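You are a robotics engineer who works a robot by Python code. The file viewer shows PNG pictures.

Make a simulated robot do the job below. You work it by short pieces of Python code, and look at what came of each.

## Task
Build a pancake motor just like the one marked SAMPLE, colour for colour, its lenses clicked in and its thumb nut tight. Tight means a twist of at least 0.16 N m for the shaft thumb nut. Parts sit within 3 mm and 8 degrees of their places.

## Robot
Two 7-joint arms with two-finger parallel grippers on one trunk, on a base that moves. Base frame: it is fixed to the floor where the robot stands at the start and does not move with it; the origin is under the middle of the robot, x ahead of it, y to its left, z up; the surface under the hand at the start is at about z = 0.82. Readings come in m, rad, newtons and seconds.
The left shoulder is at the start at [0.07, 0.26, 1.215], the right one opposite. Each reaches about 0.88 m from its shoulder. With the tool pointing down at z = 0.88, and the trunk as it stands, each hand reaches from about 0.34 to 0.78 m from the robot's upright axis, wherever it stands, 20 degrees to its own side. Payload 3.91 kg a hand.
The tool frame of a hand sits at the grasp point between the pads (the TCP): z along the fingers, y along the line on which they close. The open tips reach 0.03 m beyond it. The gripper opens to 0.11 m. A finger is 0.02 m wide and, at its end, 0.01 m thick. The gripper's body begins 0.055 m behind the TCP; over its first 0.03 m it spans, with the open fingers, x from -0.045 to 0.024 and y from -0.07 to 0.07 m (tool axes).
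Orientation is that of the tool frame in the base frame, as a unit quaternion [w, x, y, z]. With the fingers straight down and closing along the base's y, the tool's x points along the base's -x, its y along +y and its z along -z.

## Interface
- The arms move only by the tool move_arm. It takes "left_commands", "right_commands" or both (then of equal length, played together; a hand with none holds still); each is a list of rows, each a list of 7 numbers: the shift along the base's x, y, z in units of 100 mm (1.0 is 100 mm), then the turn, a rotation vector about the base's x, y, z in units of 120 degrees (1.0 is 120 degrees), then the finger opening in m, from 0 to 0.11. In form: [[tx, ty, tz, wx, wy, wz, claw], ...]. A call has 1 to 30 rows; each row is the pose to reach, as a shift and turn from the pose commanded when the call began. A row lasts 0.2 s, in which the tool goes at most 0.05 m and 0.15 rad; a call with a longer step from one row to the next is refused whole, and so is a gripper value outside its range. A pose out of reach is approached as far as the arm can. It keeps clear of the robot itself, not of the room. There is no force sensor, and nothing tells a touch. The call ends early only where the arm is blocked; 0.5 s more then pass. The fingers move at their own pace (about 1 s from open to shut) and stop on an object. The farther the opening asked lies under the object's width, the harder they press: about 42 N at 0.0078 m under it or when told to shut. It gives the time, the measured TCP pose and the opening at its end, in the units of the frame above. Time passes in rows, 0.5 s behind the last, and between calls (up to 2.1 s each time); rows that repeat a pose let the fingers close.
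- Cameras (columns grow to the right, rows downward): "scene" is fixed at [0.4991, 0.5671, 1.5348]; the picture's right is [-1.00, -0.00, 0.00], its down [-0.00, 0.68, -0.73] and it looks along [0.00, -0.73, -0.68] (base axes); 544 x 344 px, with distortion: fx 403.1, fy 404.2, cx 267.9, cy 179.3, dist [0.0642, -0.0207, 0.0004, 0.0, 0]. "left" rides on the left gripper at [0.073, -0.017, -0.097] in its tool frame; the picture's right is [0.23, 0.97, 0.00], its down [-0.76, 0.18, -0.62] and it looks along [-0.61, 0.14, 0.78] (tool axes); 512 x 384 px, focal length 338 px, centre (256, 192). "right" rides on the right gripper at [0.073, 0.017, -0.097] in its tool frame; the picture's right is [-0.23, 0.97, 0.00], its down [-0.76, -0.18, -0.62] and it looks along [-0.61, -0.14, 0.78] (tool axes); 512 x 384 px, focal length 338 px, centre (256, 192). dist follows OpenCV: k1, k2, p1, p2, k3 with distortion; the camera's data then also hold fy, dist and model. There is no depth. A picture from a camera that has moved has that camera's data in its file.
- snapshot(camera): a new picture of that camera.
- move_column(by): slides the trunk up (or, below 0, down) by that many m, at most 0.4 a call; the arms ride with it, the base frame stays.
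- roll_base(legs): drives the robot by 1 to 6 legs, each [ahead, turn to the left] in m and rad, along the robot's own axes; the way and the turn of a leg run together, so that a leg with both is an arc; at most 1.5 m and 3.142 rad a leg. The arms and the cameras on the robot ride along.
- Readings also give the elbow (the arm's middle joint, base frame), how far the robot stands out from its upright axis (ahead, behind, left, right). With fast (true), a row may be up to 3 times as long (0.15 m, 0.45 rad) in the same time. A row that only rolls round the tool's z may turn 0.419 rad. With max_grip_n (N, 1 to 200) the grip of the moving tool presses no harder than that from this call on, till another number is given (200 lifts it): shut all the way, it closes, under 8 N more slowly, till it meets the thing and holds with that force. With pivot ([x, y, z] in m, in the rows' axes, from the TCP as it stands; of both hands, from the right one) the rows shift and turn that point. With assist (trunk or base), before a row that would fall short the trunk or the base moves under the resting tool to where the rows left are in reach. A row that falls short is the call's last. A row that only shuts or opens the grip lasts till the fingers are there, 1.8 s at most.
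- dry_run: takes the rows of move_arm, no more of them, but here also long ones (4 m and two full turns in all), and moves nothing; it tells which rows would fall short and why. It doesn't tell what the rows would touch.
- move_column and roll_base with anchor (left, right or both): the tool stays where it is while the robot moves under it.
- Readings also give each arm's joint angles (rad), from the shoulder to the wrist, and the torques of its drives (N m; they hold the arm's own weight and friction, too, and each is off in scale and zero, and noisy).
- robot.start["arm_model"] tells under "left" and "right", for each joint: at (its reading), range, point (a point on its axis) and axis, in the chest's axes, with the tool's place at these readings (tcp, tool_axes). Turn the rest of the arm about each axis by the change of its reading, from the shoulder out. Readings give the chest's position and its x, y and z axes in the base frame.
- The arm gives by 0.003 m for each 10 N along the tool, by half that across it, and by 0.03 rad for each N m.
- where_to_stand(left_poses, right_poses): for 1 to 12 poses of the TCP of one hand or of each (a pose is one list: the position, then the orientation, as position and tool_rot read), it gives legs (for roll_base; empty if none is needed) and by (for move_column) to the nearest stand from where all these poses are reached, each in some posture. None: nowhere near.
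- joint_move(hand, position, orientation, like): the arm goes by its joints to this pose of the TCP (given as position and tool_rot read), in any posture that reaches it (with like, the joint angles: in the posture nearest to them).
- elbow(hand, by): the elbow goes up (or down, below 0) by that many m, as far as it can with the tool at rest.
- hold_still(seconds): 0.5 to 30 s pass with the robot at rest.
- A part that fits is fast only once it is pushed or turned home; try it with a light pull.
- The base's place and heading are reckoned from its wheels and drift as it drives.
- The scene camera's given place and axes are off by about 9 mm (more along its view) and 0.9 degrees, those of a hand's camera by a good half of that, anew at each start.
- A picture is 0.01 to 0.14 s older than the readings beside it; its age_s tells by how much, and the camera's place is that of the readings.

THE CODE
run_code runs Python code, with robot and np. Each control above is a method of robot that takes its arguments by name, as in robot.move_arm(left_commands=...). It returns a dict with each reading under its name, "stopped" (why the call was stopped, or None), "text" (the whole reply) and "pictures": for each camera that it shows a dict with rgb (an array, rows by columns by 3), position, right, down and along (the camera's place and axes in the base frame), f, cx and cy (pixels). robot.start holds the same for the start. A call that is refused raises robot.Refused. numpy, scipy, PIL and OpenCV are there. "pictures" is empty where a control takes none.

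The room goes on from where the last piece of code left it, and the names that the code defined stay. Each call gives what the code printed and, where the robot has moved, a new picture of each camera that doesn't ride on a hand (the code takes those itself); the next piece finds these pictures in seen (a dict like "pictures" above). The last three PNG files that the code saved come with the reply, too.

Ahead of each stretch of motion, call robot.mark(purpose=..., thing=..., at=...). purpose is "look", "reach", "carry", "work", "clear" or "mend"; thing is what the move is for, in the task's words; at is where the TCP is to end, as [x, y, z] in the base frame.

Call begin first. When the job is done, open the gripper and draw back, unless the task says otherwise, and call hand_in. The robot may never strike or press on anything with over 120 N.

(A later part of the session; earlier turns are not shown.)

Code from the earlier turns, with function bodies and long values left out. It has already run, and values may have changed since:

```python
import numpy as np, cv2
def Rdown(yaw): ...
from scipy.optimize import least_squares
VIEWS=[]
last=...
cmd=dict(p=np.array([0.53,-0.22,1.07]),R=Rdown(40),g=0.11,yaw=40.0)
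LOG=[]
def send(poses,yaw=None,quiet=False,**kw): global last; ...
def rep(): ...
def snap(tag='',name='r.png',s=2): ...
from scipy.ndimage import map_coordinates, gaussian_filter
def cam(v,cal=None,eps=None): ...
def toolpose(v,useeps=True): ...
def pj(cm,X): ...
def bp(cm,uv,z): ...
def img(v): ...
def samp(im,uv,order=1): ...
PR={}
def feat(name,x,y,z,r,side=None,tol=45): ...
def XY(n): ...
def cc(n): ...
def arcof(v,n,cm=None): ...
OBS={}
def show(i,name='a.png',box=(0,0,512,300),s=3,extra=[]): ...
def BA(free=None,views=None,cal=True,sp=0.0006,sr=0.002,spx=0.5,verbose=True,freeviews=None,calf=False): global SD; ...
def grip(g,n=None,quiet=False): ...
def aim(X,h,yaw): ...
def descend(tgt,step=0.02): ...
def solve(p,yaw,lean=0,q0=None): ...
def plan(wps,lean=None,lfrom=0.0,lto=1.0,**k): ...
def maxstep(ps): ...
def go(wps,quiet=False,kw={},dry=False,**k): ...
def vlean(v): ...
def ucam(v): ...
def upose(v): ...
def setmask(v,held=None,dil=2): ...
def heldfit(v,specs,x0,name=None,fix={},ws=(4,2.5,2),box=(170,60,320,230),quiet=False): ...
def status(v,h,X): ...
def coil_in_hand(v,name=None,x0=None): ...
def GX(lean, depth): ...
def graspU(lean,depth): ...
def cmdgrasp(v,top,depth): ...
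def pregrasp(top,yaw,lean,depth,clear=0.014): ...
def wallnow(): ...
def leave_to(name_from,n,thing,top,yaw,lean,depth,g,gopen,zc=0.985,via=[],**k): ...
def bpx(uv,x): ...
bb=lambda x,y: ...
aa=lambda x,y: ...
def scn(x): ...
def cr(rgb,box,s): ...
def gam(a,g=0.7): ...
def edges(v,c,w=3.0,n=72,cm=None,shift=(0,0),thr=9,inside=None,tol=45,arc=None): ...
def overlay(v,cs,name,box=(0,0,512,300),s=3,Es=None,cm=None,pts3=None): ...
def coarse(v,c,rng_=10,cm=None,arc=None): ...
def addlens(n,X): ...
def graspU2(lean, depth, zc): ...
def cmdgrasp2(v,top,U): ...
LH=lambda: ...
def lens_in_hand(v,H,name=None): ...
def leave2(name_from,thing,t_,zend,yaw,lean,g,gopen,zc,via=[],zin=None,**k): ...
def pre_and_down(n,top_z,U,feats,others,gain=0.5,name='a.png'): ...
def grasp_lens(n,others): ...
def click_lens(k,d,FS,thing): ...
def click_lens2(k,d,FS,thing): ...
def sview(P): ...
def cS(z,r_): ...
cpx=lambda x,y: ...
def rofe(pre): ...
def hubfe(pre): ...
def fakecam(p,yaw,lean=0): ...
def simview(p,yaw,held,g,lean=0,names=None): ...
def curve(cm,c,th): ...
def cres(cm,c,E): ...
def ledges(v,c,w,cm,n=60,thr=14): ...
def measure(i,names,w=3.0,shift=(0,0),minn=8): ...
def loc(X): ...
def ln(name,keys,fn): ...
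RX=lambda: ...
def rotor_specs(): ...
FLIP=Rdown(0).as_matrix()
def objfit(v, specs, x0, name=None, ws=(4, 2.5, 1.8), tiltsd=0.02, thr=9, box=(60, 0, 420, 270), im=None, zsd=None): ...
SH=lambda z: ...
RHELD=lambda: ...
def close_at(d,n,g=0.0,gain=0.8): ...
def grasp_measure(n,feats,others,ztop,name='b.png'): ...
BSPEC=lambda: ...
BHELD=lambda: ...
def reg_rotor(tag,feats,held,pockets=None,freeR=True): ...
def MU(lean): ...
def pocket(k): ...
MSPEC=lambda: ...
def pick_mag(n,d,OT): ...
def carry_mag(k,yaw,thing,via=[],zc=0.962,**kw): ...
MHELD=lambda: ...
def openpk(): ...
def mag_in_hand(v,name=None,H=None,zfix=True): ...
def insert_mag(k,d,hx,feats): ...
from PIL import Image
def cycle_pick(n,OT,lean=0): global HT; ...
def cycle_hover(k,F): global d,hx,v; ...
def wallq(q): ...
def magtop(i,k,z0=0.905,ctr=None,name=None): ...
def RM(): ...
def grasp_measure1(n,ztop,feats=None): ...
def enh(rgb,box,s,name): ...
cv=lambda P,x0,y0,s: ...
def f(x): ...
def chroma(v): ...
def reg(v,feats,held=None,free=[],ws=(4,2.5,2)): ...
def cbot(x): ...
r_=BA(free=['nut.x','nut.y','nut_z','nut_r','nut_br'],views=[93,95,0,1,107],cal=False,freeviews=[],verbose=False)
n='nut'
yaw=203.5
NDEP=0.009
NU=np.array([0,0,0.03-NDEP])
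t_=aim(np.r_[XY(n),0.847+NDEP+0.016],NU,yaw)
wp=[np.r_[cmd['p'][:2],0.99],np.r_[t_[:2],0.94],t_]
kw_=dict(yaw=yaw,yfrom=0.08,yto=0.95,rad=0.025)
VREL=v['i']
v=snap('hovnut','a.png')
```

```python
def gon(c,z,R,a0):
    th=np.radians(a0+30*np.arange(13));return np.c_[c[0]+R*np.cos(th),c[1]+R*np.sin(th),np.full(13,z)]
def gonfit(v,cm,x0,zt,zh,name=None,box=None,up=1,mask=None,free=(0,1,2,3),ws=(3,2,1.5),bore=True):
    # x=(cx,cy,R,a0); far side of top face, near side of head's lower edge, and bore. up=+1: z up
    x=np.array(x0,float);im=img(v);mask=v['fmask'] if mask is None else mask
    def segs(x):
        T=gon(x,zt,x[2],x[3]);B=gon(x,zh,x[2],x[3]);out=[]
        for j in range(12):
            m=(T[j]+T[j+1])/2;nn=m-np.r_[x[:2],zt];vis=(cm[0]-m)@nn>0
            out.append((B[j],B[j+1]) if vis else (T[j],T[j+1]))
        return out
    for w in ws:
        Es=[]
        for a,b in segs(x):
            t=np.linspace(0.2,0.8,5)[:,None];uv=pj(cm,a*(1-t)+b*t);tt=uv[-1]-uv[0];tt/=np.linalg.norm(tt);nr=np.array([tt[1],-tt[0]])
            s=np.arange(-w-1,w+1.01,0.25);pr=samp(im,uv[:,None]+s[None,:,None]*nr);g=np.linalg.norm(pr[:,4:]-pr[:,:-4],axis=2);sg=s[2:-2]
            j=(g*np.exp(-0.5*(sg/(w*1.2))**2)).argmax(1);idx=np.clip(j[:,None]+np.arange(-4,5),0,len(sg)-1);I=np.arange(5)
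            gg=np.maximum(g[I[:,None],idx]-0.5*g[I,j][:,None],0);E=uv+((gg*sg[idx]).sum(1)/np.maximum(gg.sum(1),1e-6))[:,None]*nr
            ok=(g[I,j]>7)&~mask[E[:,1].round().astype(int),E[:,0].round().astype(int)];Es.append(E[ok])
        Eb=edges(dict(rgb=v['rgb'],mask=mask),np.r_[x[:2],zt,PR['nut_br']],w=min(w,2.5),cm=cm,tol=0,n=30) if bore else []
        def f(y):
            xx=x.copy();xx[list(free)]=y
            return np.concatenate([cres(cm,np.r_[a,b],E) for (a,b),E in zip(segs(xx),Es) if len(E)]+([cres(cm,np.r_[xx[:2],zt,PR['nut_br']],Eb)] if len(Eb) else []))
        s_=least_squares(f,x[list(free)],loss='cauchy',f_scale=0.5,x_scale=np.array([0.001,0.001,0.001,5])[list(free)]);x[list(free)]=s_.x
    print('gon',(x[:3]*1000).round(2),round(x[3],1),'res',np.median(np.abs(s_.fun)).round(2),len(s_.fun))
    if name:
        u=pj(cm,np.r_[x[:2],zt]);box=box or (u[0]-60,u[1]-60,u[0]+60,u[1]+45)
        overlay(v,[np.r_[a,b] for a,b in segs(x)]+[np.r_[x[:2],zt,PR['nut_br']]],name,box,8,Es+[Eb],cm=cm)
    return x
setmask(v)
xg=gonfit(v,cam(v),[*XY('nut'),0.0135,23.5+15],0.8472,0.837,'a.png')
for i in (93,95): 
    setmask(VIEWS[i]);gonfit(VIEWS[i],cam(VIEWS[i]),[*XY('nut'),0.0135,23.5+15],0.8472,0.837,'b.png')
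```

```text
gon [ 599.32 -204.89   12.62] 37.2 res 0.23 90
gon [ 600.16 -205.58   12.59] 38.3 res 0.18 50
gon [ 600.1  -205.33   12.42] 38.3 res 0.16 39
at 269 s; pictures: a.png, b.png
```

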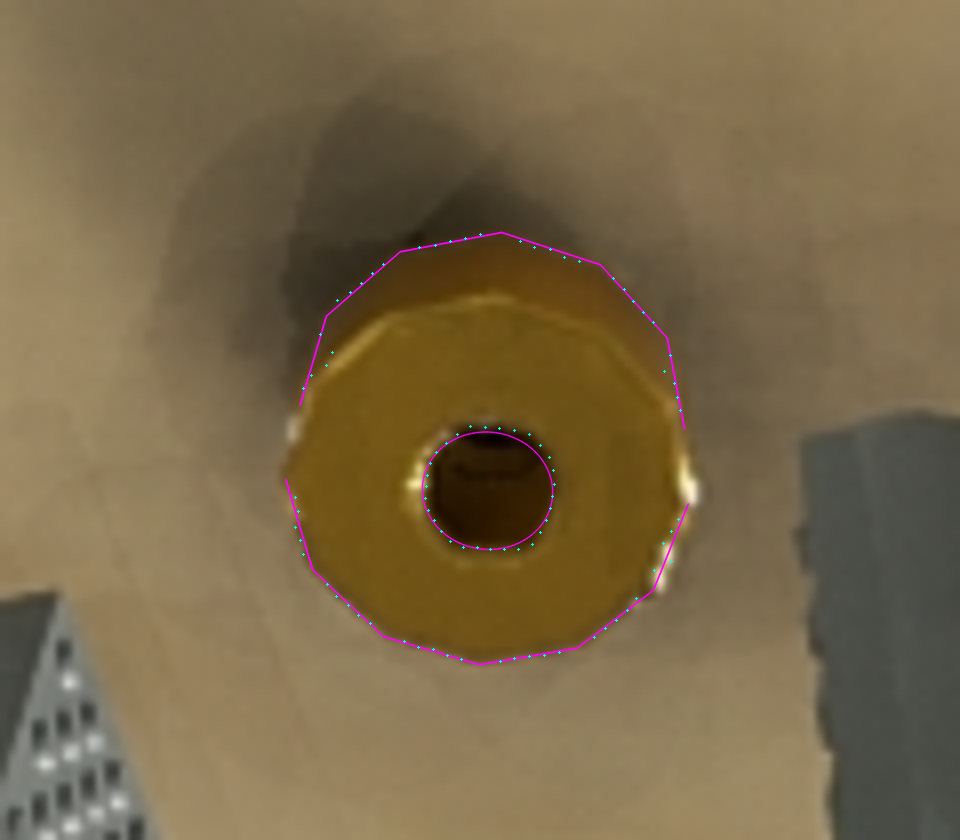

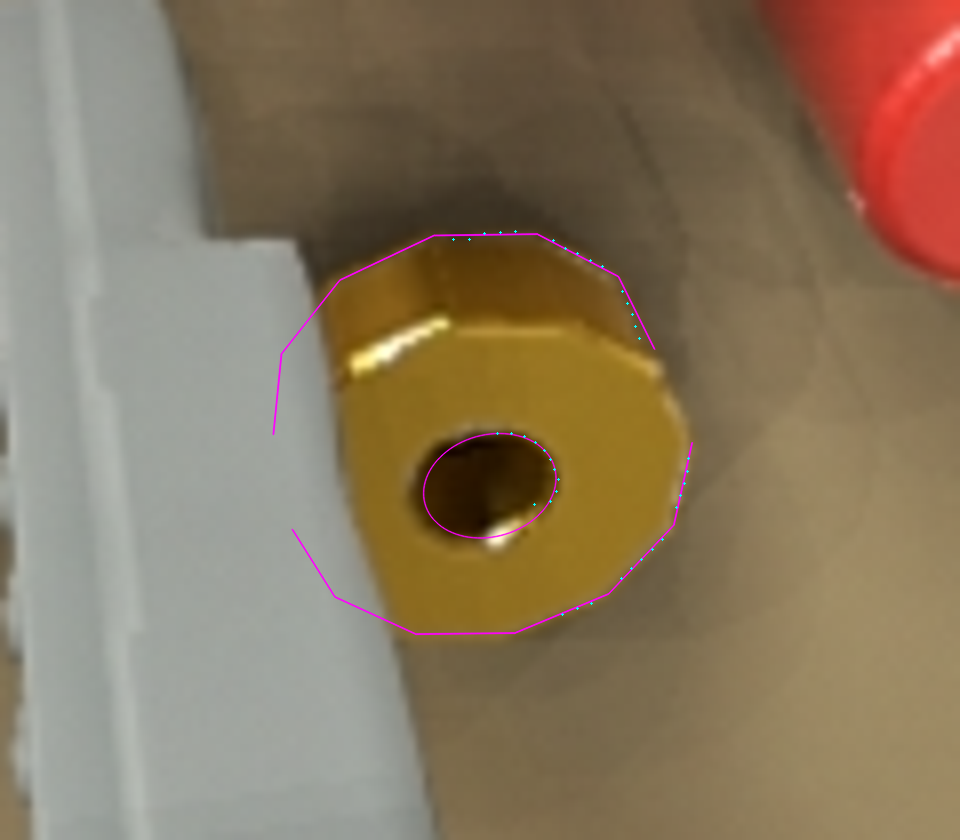

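```python
NZ=0.8472;NR=0.0126
top_app=np.r_[xg[:2],NZ]
t1=cmdgrasp2(v,top_app,NU);t0=aim(np.r_[XY('nut'),NZ],NU,cmd['yaw']);print(t0,t1)
descend(t0+0.6*(t1-t0));rep()
v=snap('downnut',None);setmask(v)
xg=gonfit(v,cam(v),xg,NZ,0.837,'a.png')
d=status(v,NU,np.r_[xg[:2],NZ])
```

```text
[ 0.6    -0.2058  0.8682] [ 0.602  -0.2063  0.8672]
t 270.1 pos [ 0.601  -0.2042  0.8688] err mm [-0.2  1.9  1.2] rot [-0.     0.002  0.003] gap 0.0409 
  q [ 1.325  0.979 -2.149  1.726 -0.81  -0.243 -0.848] tq [16.69  4.89  5.83  0.51  0.09 -0.47  0.03]
view 144 downnut
gon [ 600.83 -205.95   12.53] 38.1 res 0.23 89
true-cmd mm [-0.97  1.16 -0.14] tilt [0.0002 0.0049 0.003 ] target-held mm [ 0.67 -1.03  0.75]
at 270 s; pictures: scene, a.png
```

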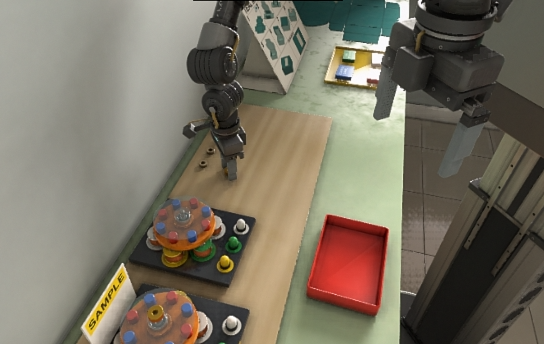

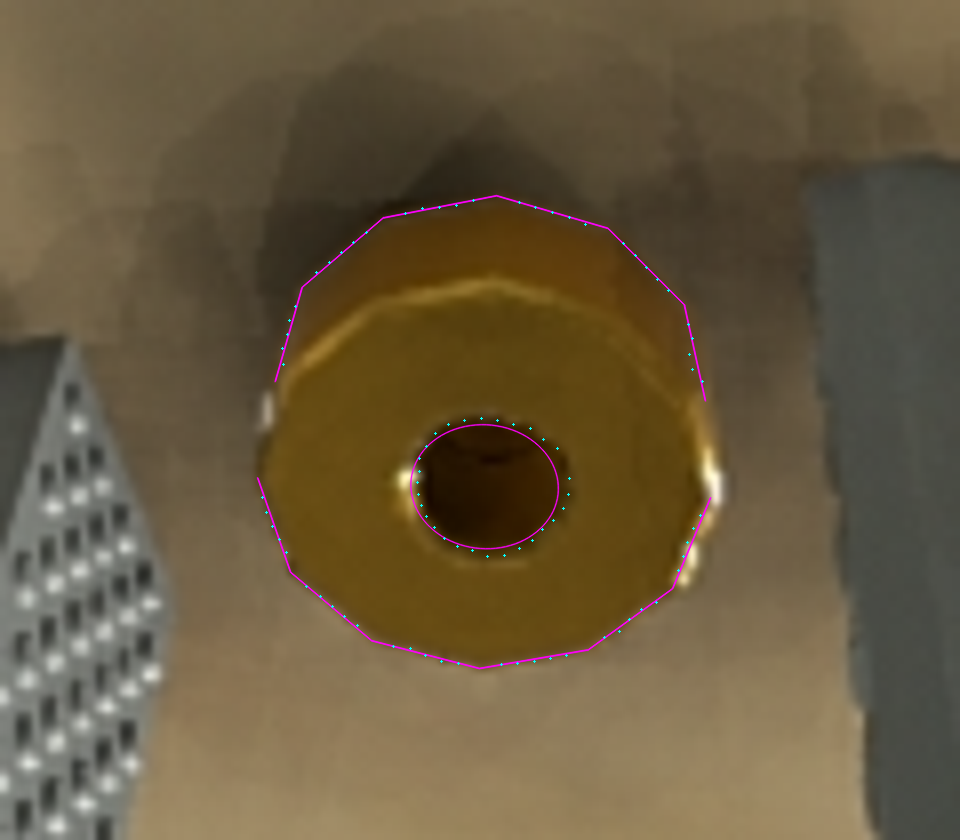

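```python
close_at([d[0],d[1],0],200)
v=snap('graspnut',None);setmask(v)
def ncam(v):
    C_,M_,f_=ucam(v);return FLIP.T@C_,FLIP.T@M_,f_
print(FLIP)
def nut_in_hand(v,H,name=None,a0=15,free=(0,1,3)):
    Hf=FLIP.T@H
    x=gonfit(v,ncam(v),[Hf[0],Hf[1],NR,a0],Hf[2],Hf[2]-0.0102,name,free=free)
    return FLIP@np.r_[x[:2],Hf[2]],x
xg=gonfit(v,cam(v),xg,NZ,0.837,None)
P_,A_=upose(v);HN=A_.T@(np.r_[xg[:2],NZ]-P_);print(HN*1000)
for dz in (-0.001,0,0.001):
    print(dz,nut_in_hand(v,HN+[0,0,dz],'a.png' if dz==0 else None,free=(0,1,2,3))[0]*1000)
```

```text
t 271.0 pos [ 0.6024 -0.2053  0.8682] err mm [0.6 1.6 0.6] rot [0.002 0.    0.003] gap 0.0242 
  q [ 1.325  0.981 -2.149  1.723 -0.808 -0.241 -0.853] tq [16.64  4.18  5.75  0.24  0.02 -0.39  0.04]
view 145 graspnut
[[-1.  0.  0.]
 [ 0.  1.  0.]
 [ 0.  0. -1.]]
gon [ 600.48 -205.46   12.68] 39.0 res 0.25 56
[-0.5313  0.0257 20.9974]
gon [-0.07  0.27 12.57] 15.4 res 0.28 61
-0.001 [ 0.0736  0.2677 19.9974]
gon [ 0.53  0.05 12.68] 15.2 res 0.25 58
0 [-0.5266  0.0512 20.9974]
gon [ 1.12 -0.19 12.79] 15.3 res 0.25 55
0.001 [-1.1181 -0.1877 21.9974]
at 271 s; pictures: scene, a.png
```

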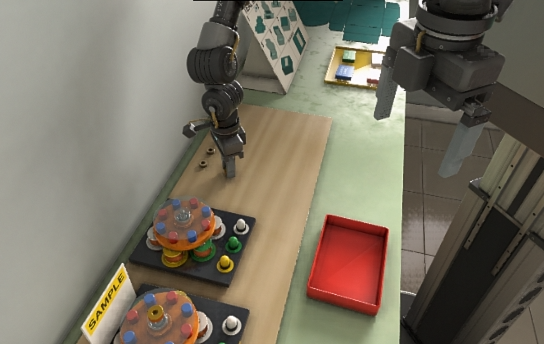

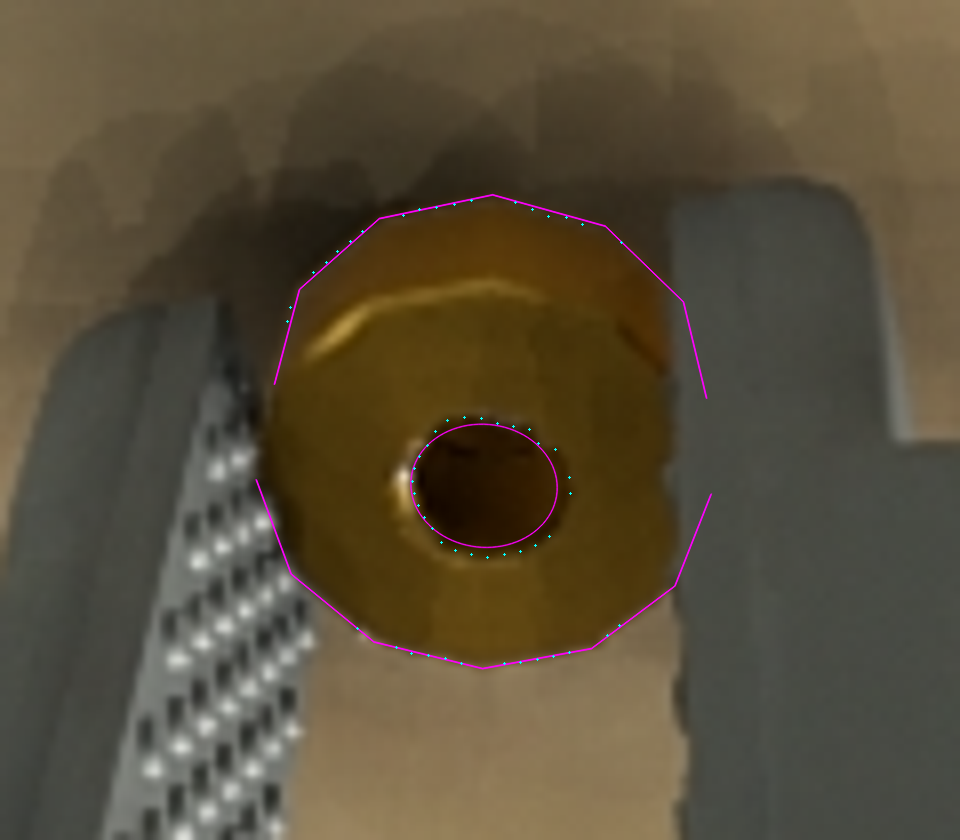

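```python
HN=np.array([-0.0003,0.00015,0.0207]);NH=0.0144;yaw=325
t_=aim(SH(0.9275+0.005),HN+[0,0,NH],yaw);print(t_)
robot.mark(purpose='carry',thing='thumb nut',at=[float(t_[0]),float(t_[1]),0.962])
go([np.r_[cmd['p'][:2],0.93],np.array([0.625,-0.135,0.98]),np.r_[t_[:2],0.988],t_],yaw=yaw,rad=0.025,yfrom=0.06,yto=0.9);wallnow()
v=snap('hovnutshaft','a.png')
print(last['text'])
```

```text
[0.6768 0.0068 0.9676]
t 276.5 pos [0.6768 0.008  0.967 ] err mm [-0.   1.2 -0.6] rot [-0.003 -0.003 -0.003] gap 0.0242 
  q [ 1.59   0.471 -2.166  1.461 -0.99   0.072 -2.648] tq [24.26  0.39  6.8  -2.27  0.02 -0.37  0.03]
wall ext [0.697 0.701 0.695]
view 146 hovnutshaft
t: 276.5
left_position: [0.3272, 0.1691, 1.2651]
left_tool_rot: [-0.001, -0.221, 0.975, 0.0]
left_finger_gap: 0.1099
left_joint angles: [2.147, 0.065, -1.532, 2.267, -1.229, 0.478, -2.414]
left_joint torques: [14.8, 2.32, 5.05, -2.1, 0.19, -0.24, 0.03]
left_elbow: [0.2922, 0.4044, 1.5773]
right_position: [0.6768, 0.008, 0.967]
right_tool_rot: [0.002, 0.302, 0.953, -0.001]
right_finger_gap: 0.0242
right_joint angles: [1.59, 0.471, -2.166, 1.461, -0.99, 0.072, -2.648]
right_joint torques: [24.26, 0.39, 6.8, -2.27, 0.02, -0.37, 0.03]
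right_elbow: [0.6038, -0.1772, 1.3588]
right joints allow a turn about the tool's z of: [5.76, -0.524]
trunk travel left (down, up): [-0.879, 0.061]
robot x, y, heading: [0.0527, 0.0121, 0.443]
stands out: [0.623, 0.284, 0.326, 0.493]
chest position: [0.053, 0.0099, 1.3716]
chest axes: [[0.903, 0.4297, -0.0003], [-0.4297, 0.903, 0.0001], [0.0003, 0.0, 1.0]]
at 277 s; pictures: scene, a.png
```

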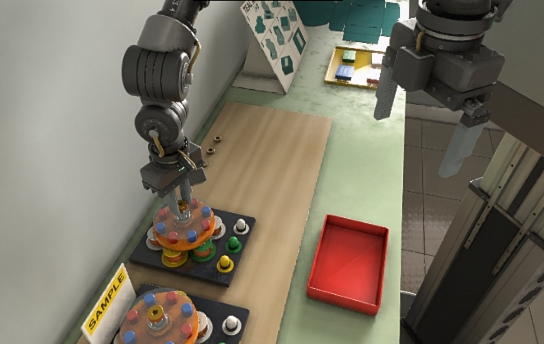

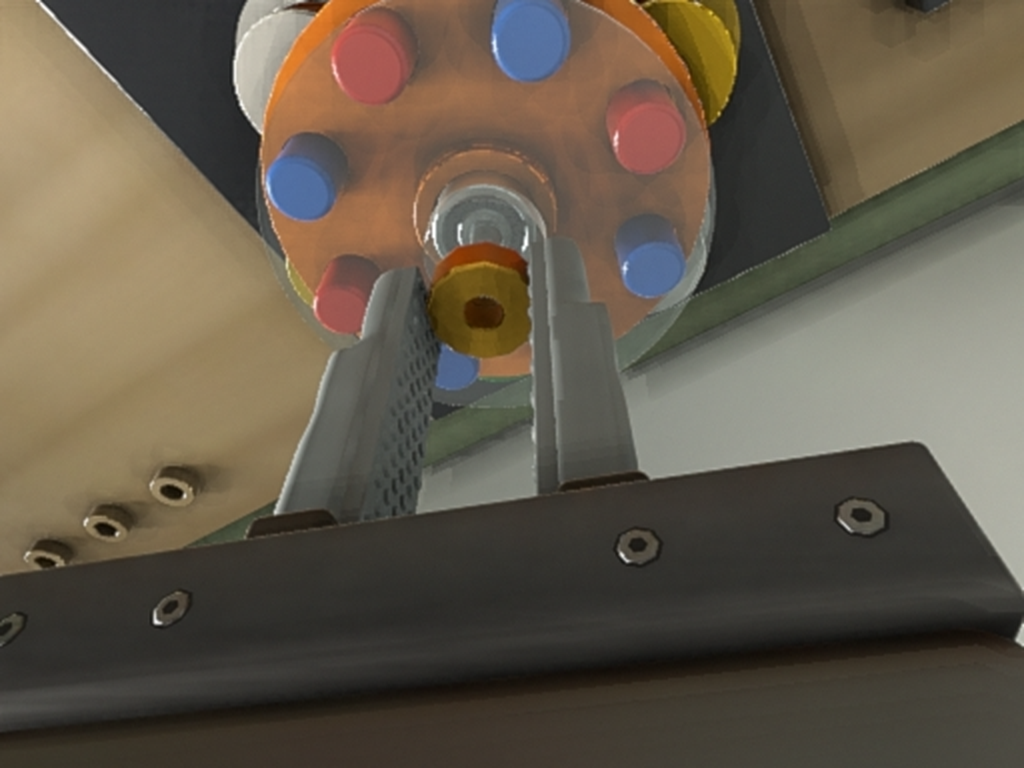

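```python
for kk in range(8):
    c_=pocket(kk);PR[f'mg{kk}.x']=c_[0];PR[f'mg{kk}.y']=c_[1]
    feat(f'mg{kk}',f'mg{kk}.x',f'mg{kk}.y','rpm.z','mag_r',side=('top',85),tol=60)
MG=[f'mg{kk}' for kk in range(8)];MGP=[f'mg{kk}.{a}' for kk in range(8) for a in 'xy']
VS=[139,140,141,142]
for k_ in list(OBS):
    if k_[0] in VS and k_[1].startswith('rpm'): OBS.pop(k_)
setmask(VIEWS[142]);VIEWS[142]['eps']=VIEWS[141]['eps'].copy()
base=['spY','spG','ldY','ldG','SpadY','SpadWn','SpadG','Lback','Lleft','Lright','Lfront','shaft']
for w in (3,2):
    for i in VS: measure(i,MG+base,w=w)
    OBS.pop((140,'shaft'),None)
    r_=BA(free=MGP+['rpm.z'],views=VS,cal=False,sp=0.001)
print(PR['rpm.z'],[((XY(m)-pocket(kk)[:2])*1000).round(1).tolist() for kk,m in enumerate(MG)])
show(142,'b.png',s=2)
NHELD=lambda:[(HN[0],0,HN[2],HN[2]+0.0105,0.013)]
FN=MG+['Lback','Lleft','Lright','cWn','cYf','padYf','padWn']
reg(v,FN,NHELD())
hn,_=nut_in_hand(v,HN,'c.png');print(hn*1000)
d=status(v,hn+[0,0,NH],SH(0.9275));show(v['i'],'a.png',s=2)
```

```text
median |res| 0.163 bad: [((139, 'mg4'), 1.2), ((139, 'mg6'), 1.3), ((139, 'Lleft'), 0.8), ((140, 'mg4'), 1.2), ((140, 'Lleft'), 0.8), ((141, 'mg4'), 0.7), ((141, 'Lleft'), 0.8), ((142, 'Lleft'), 0.8)]
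 eps 139 [ 0.1  0.8 -1.9  0.   1.9  1.1]
 eps 140 [-0.3  0.3 -0.   0.5  0.2  1.3]
 eps 141 [ 0.1 -0.5 -0.2 -0.   0.5  0.3]
 eps 142 [ 0.1 -0.5 -0.2 -0.3  0.7  0.4]
median |res| 0.15 bad: [((139, 'mg4'), 1.0), ((139, 'Lleft'), 0.7), ((140, 'Lleft'), 0.8), ((141, 'Lleft'), 0.8), ((142, 'Lleft'), 0.8)]
 eps 139 [-0.1  0.7 -1.8  0.1  1.1  0.3]
 eps 140 [-0.3  0.3 -0.   0.5  0.5  1.5]
 eps 141 [ 0.1 -0.5 -0.2 -0.2  0.9  0.6]
 eps 142 [ 0.2 -0.4 -0.2 -0.5  1.2  0.7]
0.9071382932948668 [[0.0, 0.0], [-0.1, -0.1], [-0.2, -1.2], [0.4, -0.7], [0.5, -1.1], [0.6, -0.2], [0.2, -0.1], [-0.3, 0.4]]
{'mg1': (17, 0.43), 'mg2': (26, 0.97), 'mg3': (24, 0.24), 'mg4': (18, 0.65), 'mg5': (20, 0.19), 'mg7': (10, 0.53), 'Lback': (30, 0.19), 'Lleft': (20, 0.25), 'Lright': (35, 0.18), 'cWn': (22, 0.78), 'cYf': (11, 0.83), 'padYf': (11, 0.71)} eps [-0.6 -0.9 -0.2  8.1 -0.1  3.1] rotor angle -1.06
gon [ 0.41  0.2  12.6 ] 15.2 res 0.4 61
[-0.4079  0.1984 20.7   ]
true-cmd mm [-0.52  0.13  0.54] tilt [ 0.0035 -0.0058 -0.0005] target-held mm [ 0.2  -0.23 -5.54]
at 277 s; pictures: b.png, c.png, a.png
```

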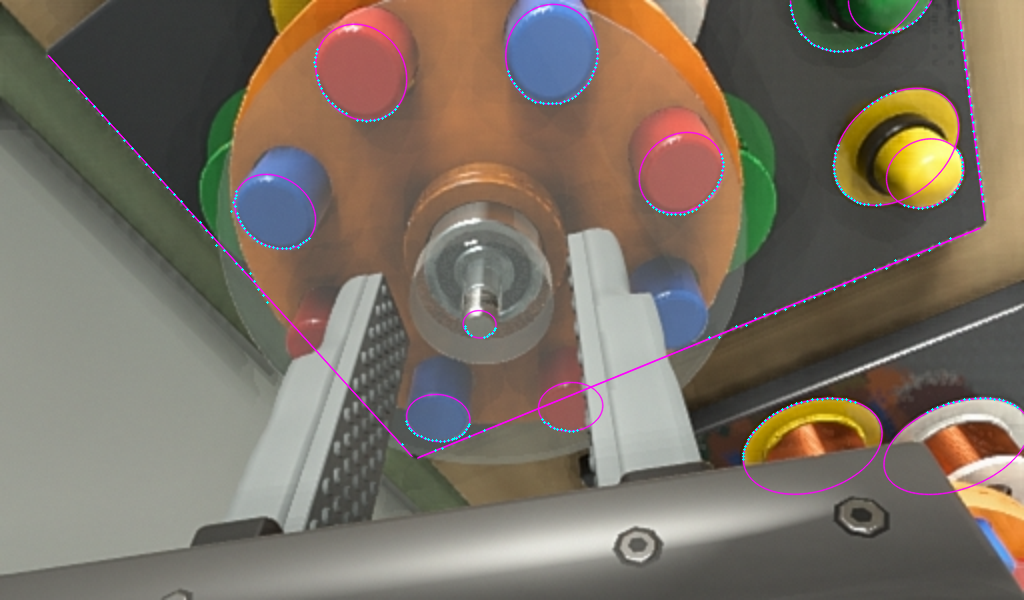

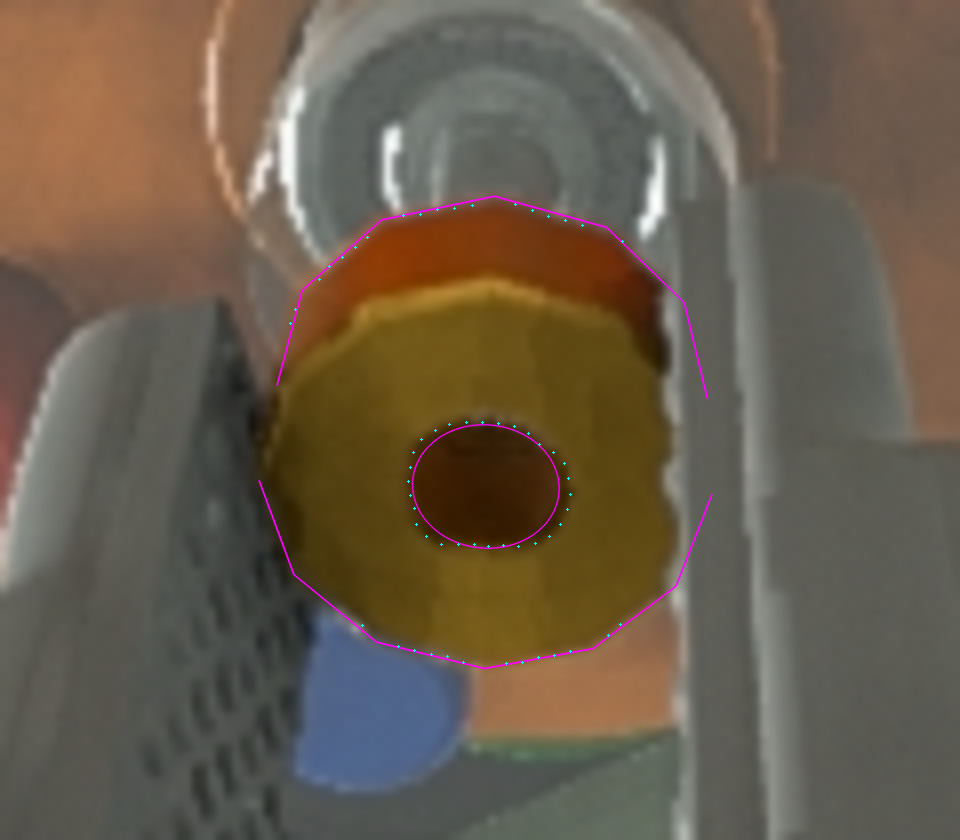

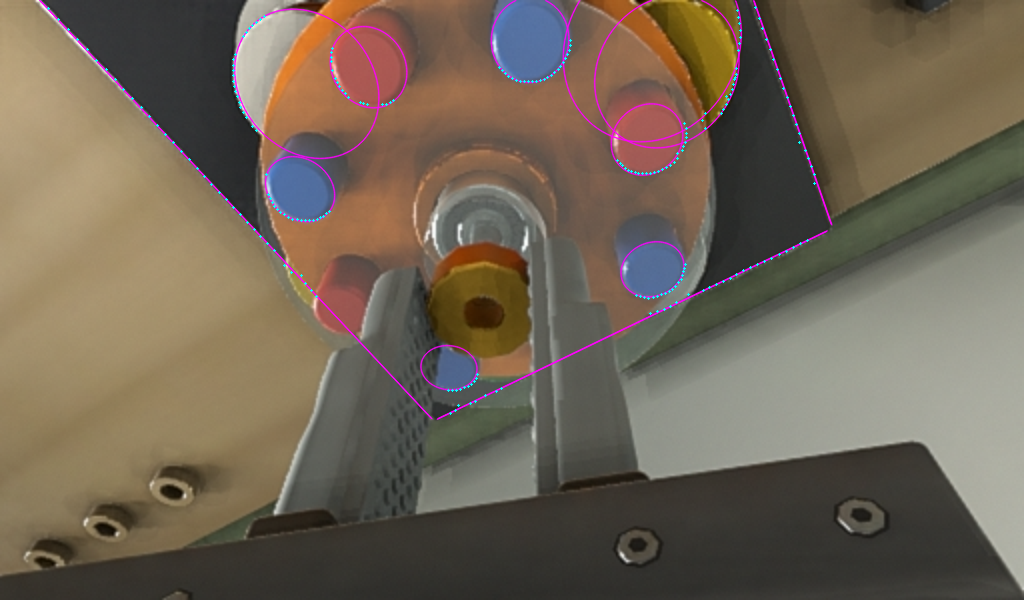

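```python
PR.update({'br.x':0.6772,'br.y':0.0068,'br.z':0.9072,'br.rs':0.0108,'br.ri':0.0068})
feat('brS','br.x','br.y','br.z','br.rs',tol=0);feat('brI','br.x','br.y','br.z','br.ri',tol=0)
for i in (104,111,118,126):
    pass
for i in (111,118,104):
    measure(i,['brS','brI'],w=2.5)
r_=BA(free=['br.x','br.y','br.z','br.rs','br.ri'],views=[104,111,118],cal=False,freeviews=[],verbose=False)
print({k_:round(float(x),4) for k_,x in PR.items() if k_.startswith('br.')},{k_:(len(x),round(float(np.median(np.abs(x))),2)) for k_,x in r_.items() if k_[1].startswith('br')})
ex=[cc('brS'),cc('brI'),np.r_[SH(PR['br.z']),0.004],np.r_[SH(0.9275),0.0035]]
A=overlay(VIEWS[142],ex,None,(200,90,285,185),7);B=overlay(v,ex,None,(200,75,285,170),7)
Image.fromarray(np.concatenate([A,B],1)).save('a.png')
```

```text
{'br.x': 0.6773, 'br.y': 0.0067, 'br.z': 0.9059, 'br.rs': 0.0113, 'br.ri': 0.0072} {(111, 'brS'): (71, 0.26), (111, 'brI'): (47, 0.23), (118, 'brS'): (68, 0.42), (118, 'brI'): (41, 0.34), (104, 'brS'): (64, 0.22), (104, 'brI'): (38, 0.37)}
at 277 s; pictures: a.png
```

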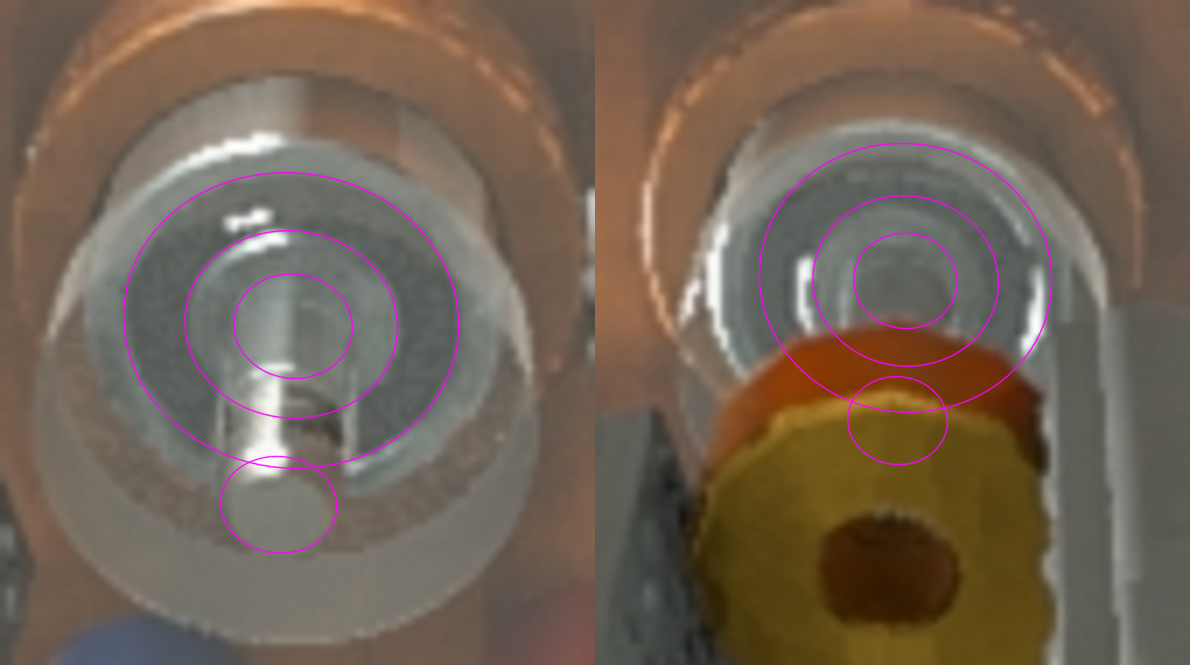

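```python
i=v['i']
for k_ in list(OBS):
    if k_[0]==i: OBS.pop(k_)
FN=['mg1','mg3','mg5','mg7','Lback','Lleft','Lright','brS','rphub']
for w in (3,2,1.5):
    measure(i,FN,w=w);r_=BA(free=[],views=[i],cal=False,sp=0.0015,verbose=False)
print({k_[1]:(len(x),round(float(np.median(np.abs(x))),2)) for k_,x in r_.items()},(v['eps']*1000).round(1))
d=status(v,hn+[0,0,NH],SH(0.9275))
show(i,'a.png',(190,60,300,190),7,extra=ex)
```

```text
{'mg1': (17, 0.21), 'mg3': (24, 0.21), 'mg5': (21, 0.25), 'mg7': (10, 0.31), 'Lback': (32, 0.16), 'Lleft': (20, 0.42), 'Lright': (34, 0.2), 'brS': (23, 0.84), 'rphub': (18, 0.44)} [-0.8 -0.7 -0.2  6.4 -0.2  3. ]
true-cmd mm [-0.67  0.26  0.49] tilt [ 0.0019 -0.0059 -0.0006] target-held mm [ 0.35 -0.3  -5.5 ]
at 277 s; pictures: a.png
```

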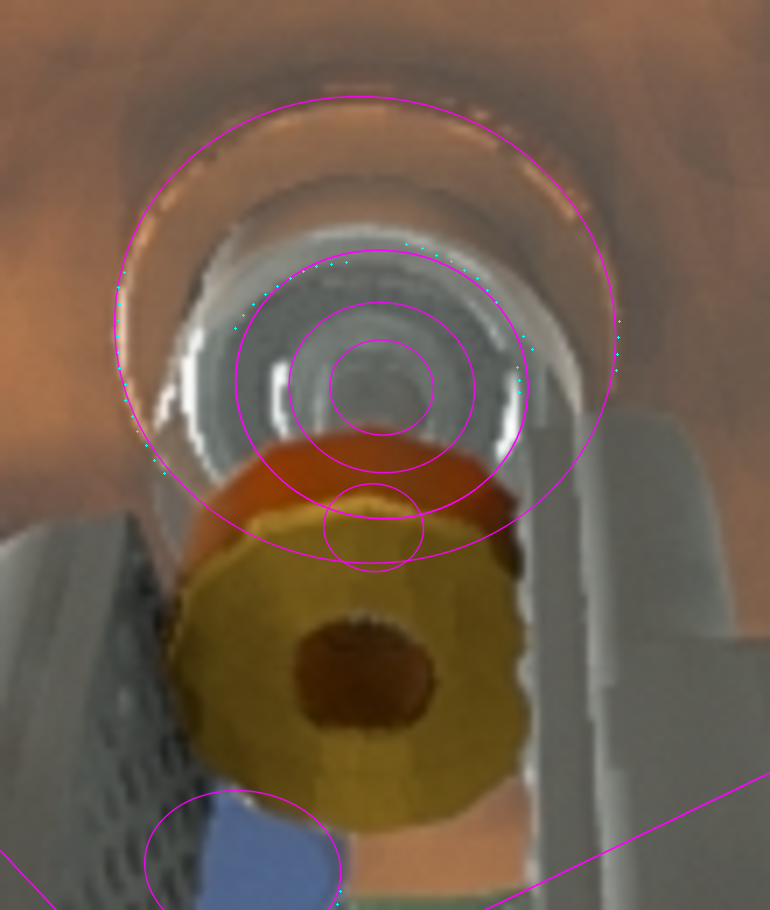

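```python
dd=np.array([0.00025,-0.00045,0]);p0=cmd['p']+dd;g0=-d[2]
send([(p0+[0,0,-dz],cmd['R'],0.0) for dz in [0.0015,0.7*g0,g0+0.0005,g0+0.002,g0+0.003]],quiet=True);rep()
def nutcheck(tag,feats,name='a.png'):
    global v,hn,d
    v=snap(tag,None);reg(v,feats,NHELD(),ws=(3,2,1.5))
    hn,xg_=nut_in_hand(v,HN,'c.png');print('in hand',(hn*1000).round(2))
    d=status(v,hn+[0,0,NH],SH(0.9275));print('nut top z',round(0.9275-d[2]+NH,4));show(v['i'],name,s=2)
FN=['mg1','mg3','mg5','mg7','Lback','Lleft','Lright','rphub']
nutcheck('nuton',FN)
```

```text
t 277.7 pos [0.6768 0.0067 0.9616] err mm [-0.3  0.3  2.5] rot [-0.004 -0.007 -0.003] gap 0.0242 
  q [ 1.576  0.468 -2.171  1.443 -0.981  0.07  -2.658] tq [20.76  0.5   5.54 -2.08  0.47 -0.46 -0.03]
view 147 nuton
{'mg1': (20, 0.12), 'mg3': (24, 0.31), 'mg5': (20, 0.23), 'mg7': (11, 0.38), 'Lback': (31, 0.2), 'Lleft': (18, 0.28), 'Lright': (33, 0.19), 'rphub': (14, 0.33)} eps [-0.1 -0.8 -0.2  6.1 -0.4  2.1] rotor angle -1.06
gon [ 0.17  0.02 12.6 ] 13.7 res 0.41 58
in hand [-0.17  0.02 20.7 ]
true-cmd mm [-0.63 -0.71  2.51] tilt [ 0.0005 -0.0059 -0.0013] target-held mm [0.36 1.18 0.99]
nut top z 0.9409
at 278 s; pictures: scene, c.png, a.png
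```

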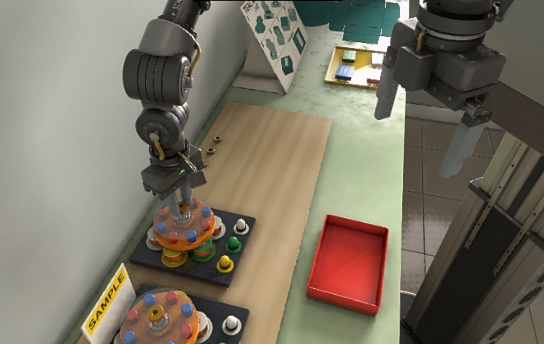

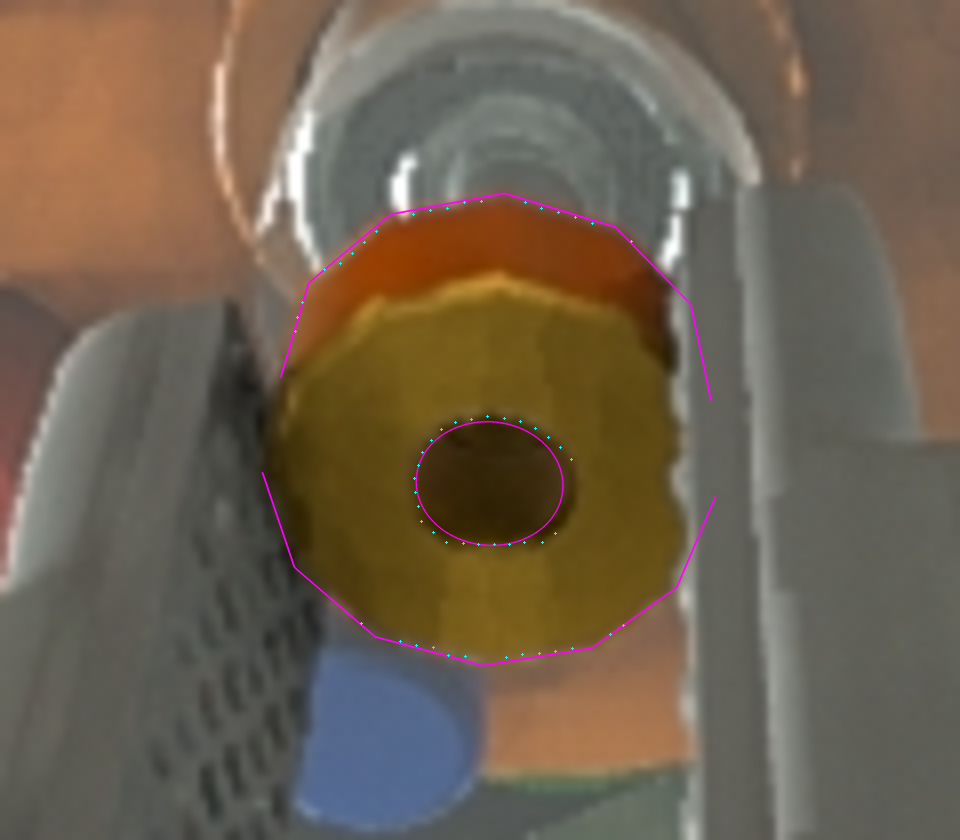

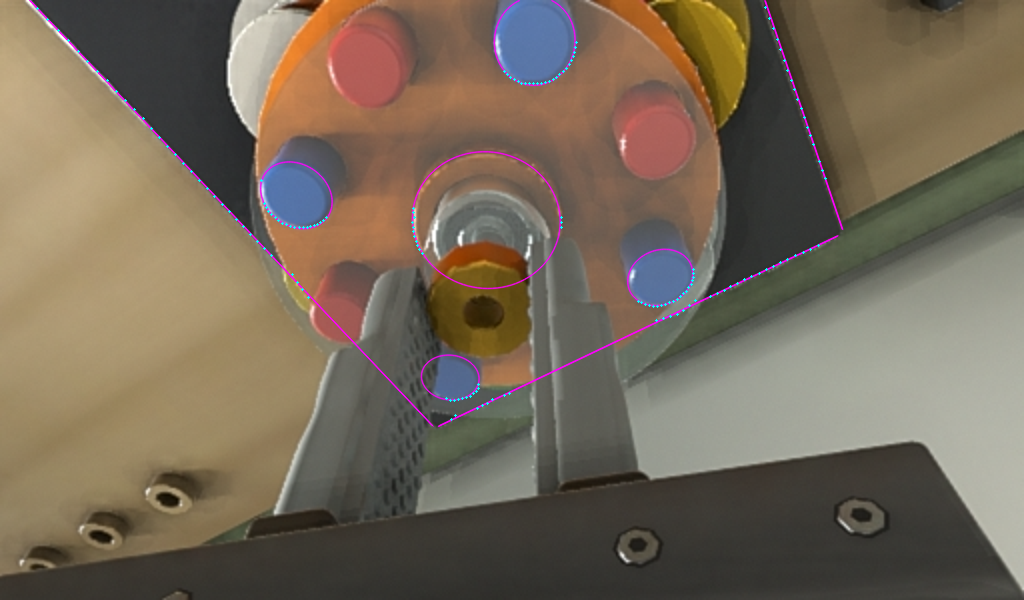

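```python
def stroke(dyaw,shift=(0,0,0),g=None,stepdeg=20,pre=None,quiet=False,ramp=True):
    # roll about the vertical by dyaw degrees; an optional small shift goes in the first row
    global last
    g=cmd['g'] if g is None else g;sh=np.array(shift,float);A=abs(dyaw);sg=np.sign(dyaw)
    if ramp and A>30:
        n=int(np.ceil((A-16)/stepdeg));ang=np.r_[8,8+(A-16)*np.arange(1,n+1)/n,A]
    else:
        n=int(np.ceil(A/8));ang=A*np.arange(1,n+1)/n
    rows=[[*map(float,sh/0.1),0.0,0.0,float(sg*a/120),float(g)] for a in ang]
    if pre is not None: rows=[[*map(float,sh/0.1),0.0,0.0,0.0,float(pre)]]+rows
    last=robot.move_arm(right_commands=rows)
    y=cmd['yaw']+dyaw;cmd.update(p=cmd['p']+sh,R=Rdown(y),g=g,yaw=y)
    LOG.append((dict(cmd),{k:x for k,x in last.items() if k!='pictures'}))
    if not quiet: rep()
    if last['stopped']: print('STOPPED',last['stopped'],last['text'])
robot.mark(purpose='work',thing='thumb nut',at=[float(x) for x in cmd['p']])
stroke(-150,shift=(0.0003,0.0009,0),stepdeg=15)
FA=['mg1','mg3','mg5','mg7','Lback','Lleft','Lright','Lfront','rphub']
nutcheck('turn1',FA)
```

```text
t 280.4 pos [0.6775 0.0071 0.9614] err mm [ 0.1 -0.2  2.3] rot [ 0.002 -0.    -0.001] gap 0.0242 
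  q [ 1.377  0.536 -1.747  1.368 -1.269 -0.108 -0.208] tq [21.99  0.88  6.79 -0.42  0.34 -0.3   0.05]
view 148 turn1
{'mg1': (27, 0.21), 'mg7': (23, 0.22), 'Lleft': (35, 0.13), 'Lright': (48, 0.62), 'rphub': (9, 0.33)} eps [-0.2 -1.   0.9 -2.3  0.2  0.1] rotor angle -1.06
gon [ 0.35  0.41 12.6 ] 14.3 res 0.47 59
in hand [-0.35  0.41 20.7 ]
true-cmd mm [-1.68 -0.43  2.26] tilt [ 0.0002  0.0015 -0.0031] target-held mm [1.9  0.3  1.24]
nut top z 0.9407
at 280 s; pictures: scene, c.png, a.png
```

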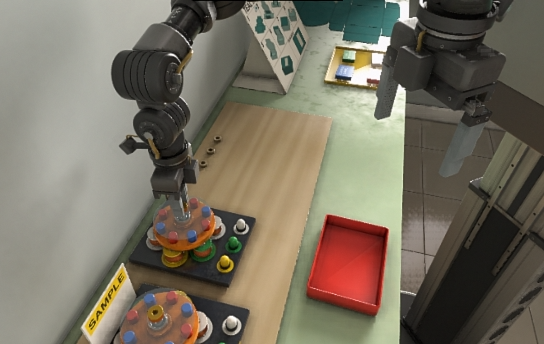

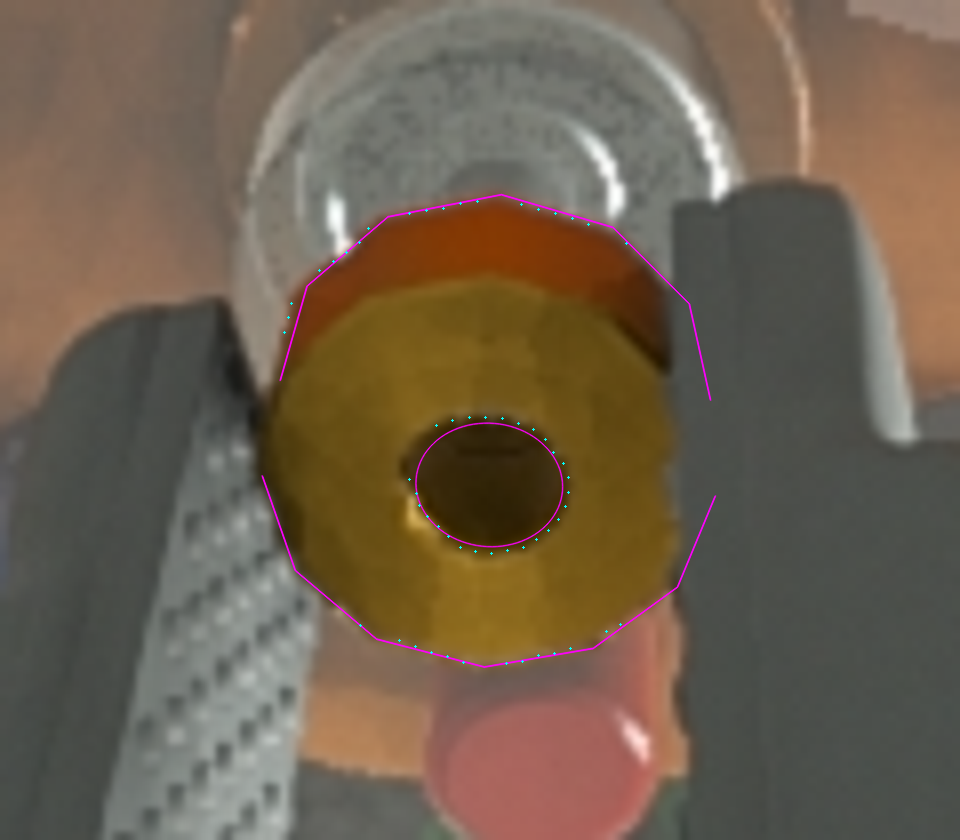

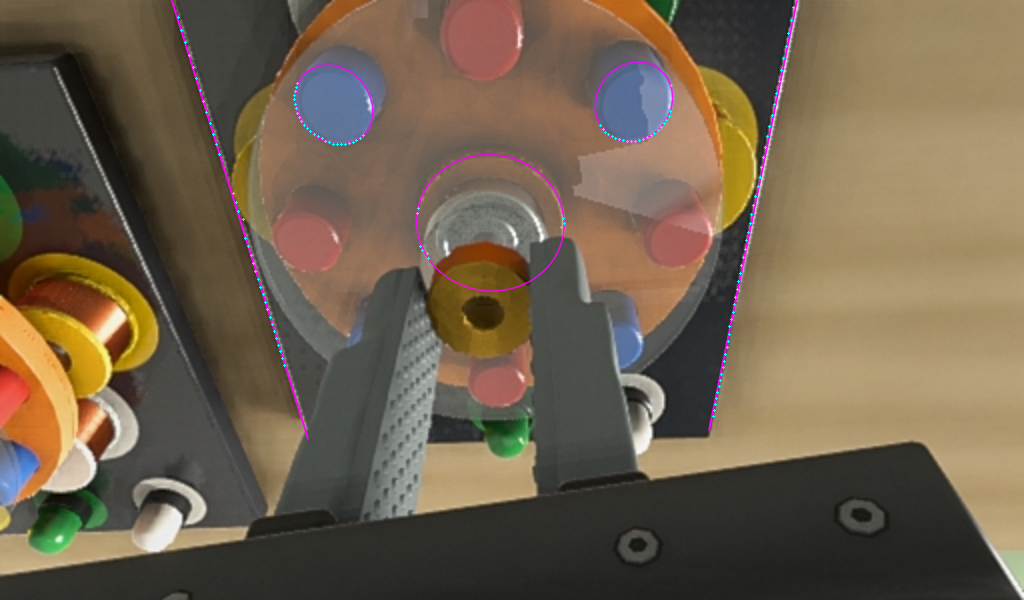

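```python
def chromaR(v):
    if 'chr3' not in v:
        a=gaussian_filter(v['rgb'].astype(np.float32),(0.6,0.6,0)); c=a/(a.sum(2,keepdims=True)+20)*500
        v['chr3']=np.stack([(c[...,2]-c[...,1])*2.5,(c[...,0]-c[...,1])*1.0,a.mean(2)*0.15],-1).astype(np.float32)
    return dict(v,f32=v['chr3'])
def meas_mag(i,w):
    v_=VIEWS[i];cm=cam(v_)
    for m in MG:
        E=edges(chromaR(v_),cc(m),w=w,n=60,cm=cm,tol=0,arc=arcof(v_,m,cm),thr=8)
        if len(E)>=12: OBS[(i,m)]=E
        else: OBS.pop((i,m),None)
VS=[139,141,142,146,147,148]
for k_ in list(OBS):
    if k_[0] in VS: OBS.pop(k_)
fe={139:['spY','spG','ldY','SpadY','SpadWn','shaft','Lback','Lfront'],146:['Lback','Lright'],148:['SpadY','SspW','Lleft']}
fe[141]=fe[142]=fe[139];fe[147]=fe[146]
for w in (3,2,1.5):
    for i in VS: measure(i,fe[i],w=w);meas_mag(i,w)
    r_=BA(free=MGP+['rpm.z'],views=VS,cal=False,sp=0.0015,sr=0.003,verbose=w==1.5)
print(PR['rpm.z'],[((XY(m)-pocket(kk)[:2])*1000).round(1).tolist() for kk,m in enumerate(MG)])
for i in (146,147,148):
    d=status(VIEWS[i],np.array([-0.0003,0.00015,0.0207+NH]),SH(0.9275));print('  in tool',(toolpose(VIEWS[i])[1].T@d*1000).round(2),(VIEWS[i]['eps']*1000).round(1))
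show(148,'a.png',s=2);show(147,'b.png',s=2)
Image.fromarray(np.concatenate([overlay(VIEWS[i],[np.r_[SH(PR['br.z']),0.004],np.r_[SH(PR['br.z']),0.0072],np.r_[SH(PR['br.z']),0.0113]],None,(205,80,280,160),7) for i in (146,147,148)],1)).save('c.png')
```

```text
median |res| 0.155 bad: []
0.9064527667100865 [[-0.0, 0.1], [0.5, -0.0], [0.3, -0.6], [0.8, -0.7], [0.6, -0.5], [0.7, -0.1], [0.6, -0.3], [0.3, 0.4]]
true-cmd mm [-0.2   0.63 -0.04] tilt [-0.0034 -0.0048 -0.0035] target-held mm [ 0.04 -0.51 -4.97]
  in tool [-0.3  -0.4   4.97] [-0.3 -0.4 -0.8  1.2  0.9  0. ]
true-cmd mm [-0.14 -0.46  1.92] tilt [-0.0043 -0.0048 -0.0038] target-held mm [-0.28  1.06  1.57]
  in tool [ 0.83  0.7  -1.58] [ 0.4 -0.5 -0.8  1.3  0.7 -0.5]
true-cmd mm [-1.29 -0.35  1.05] tilt [ 0.0033 -0.001  -0.0049] target-held mm [ 1.35 -0.14  2.45]
  in tool [ 1.36  0.01 -2.45] [ 0.1 -0.9 -0.3  0.9 -2.3 -1.7]
at 280 s; pictures: a.png, b.png, c.png
```

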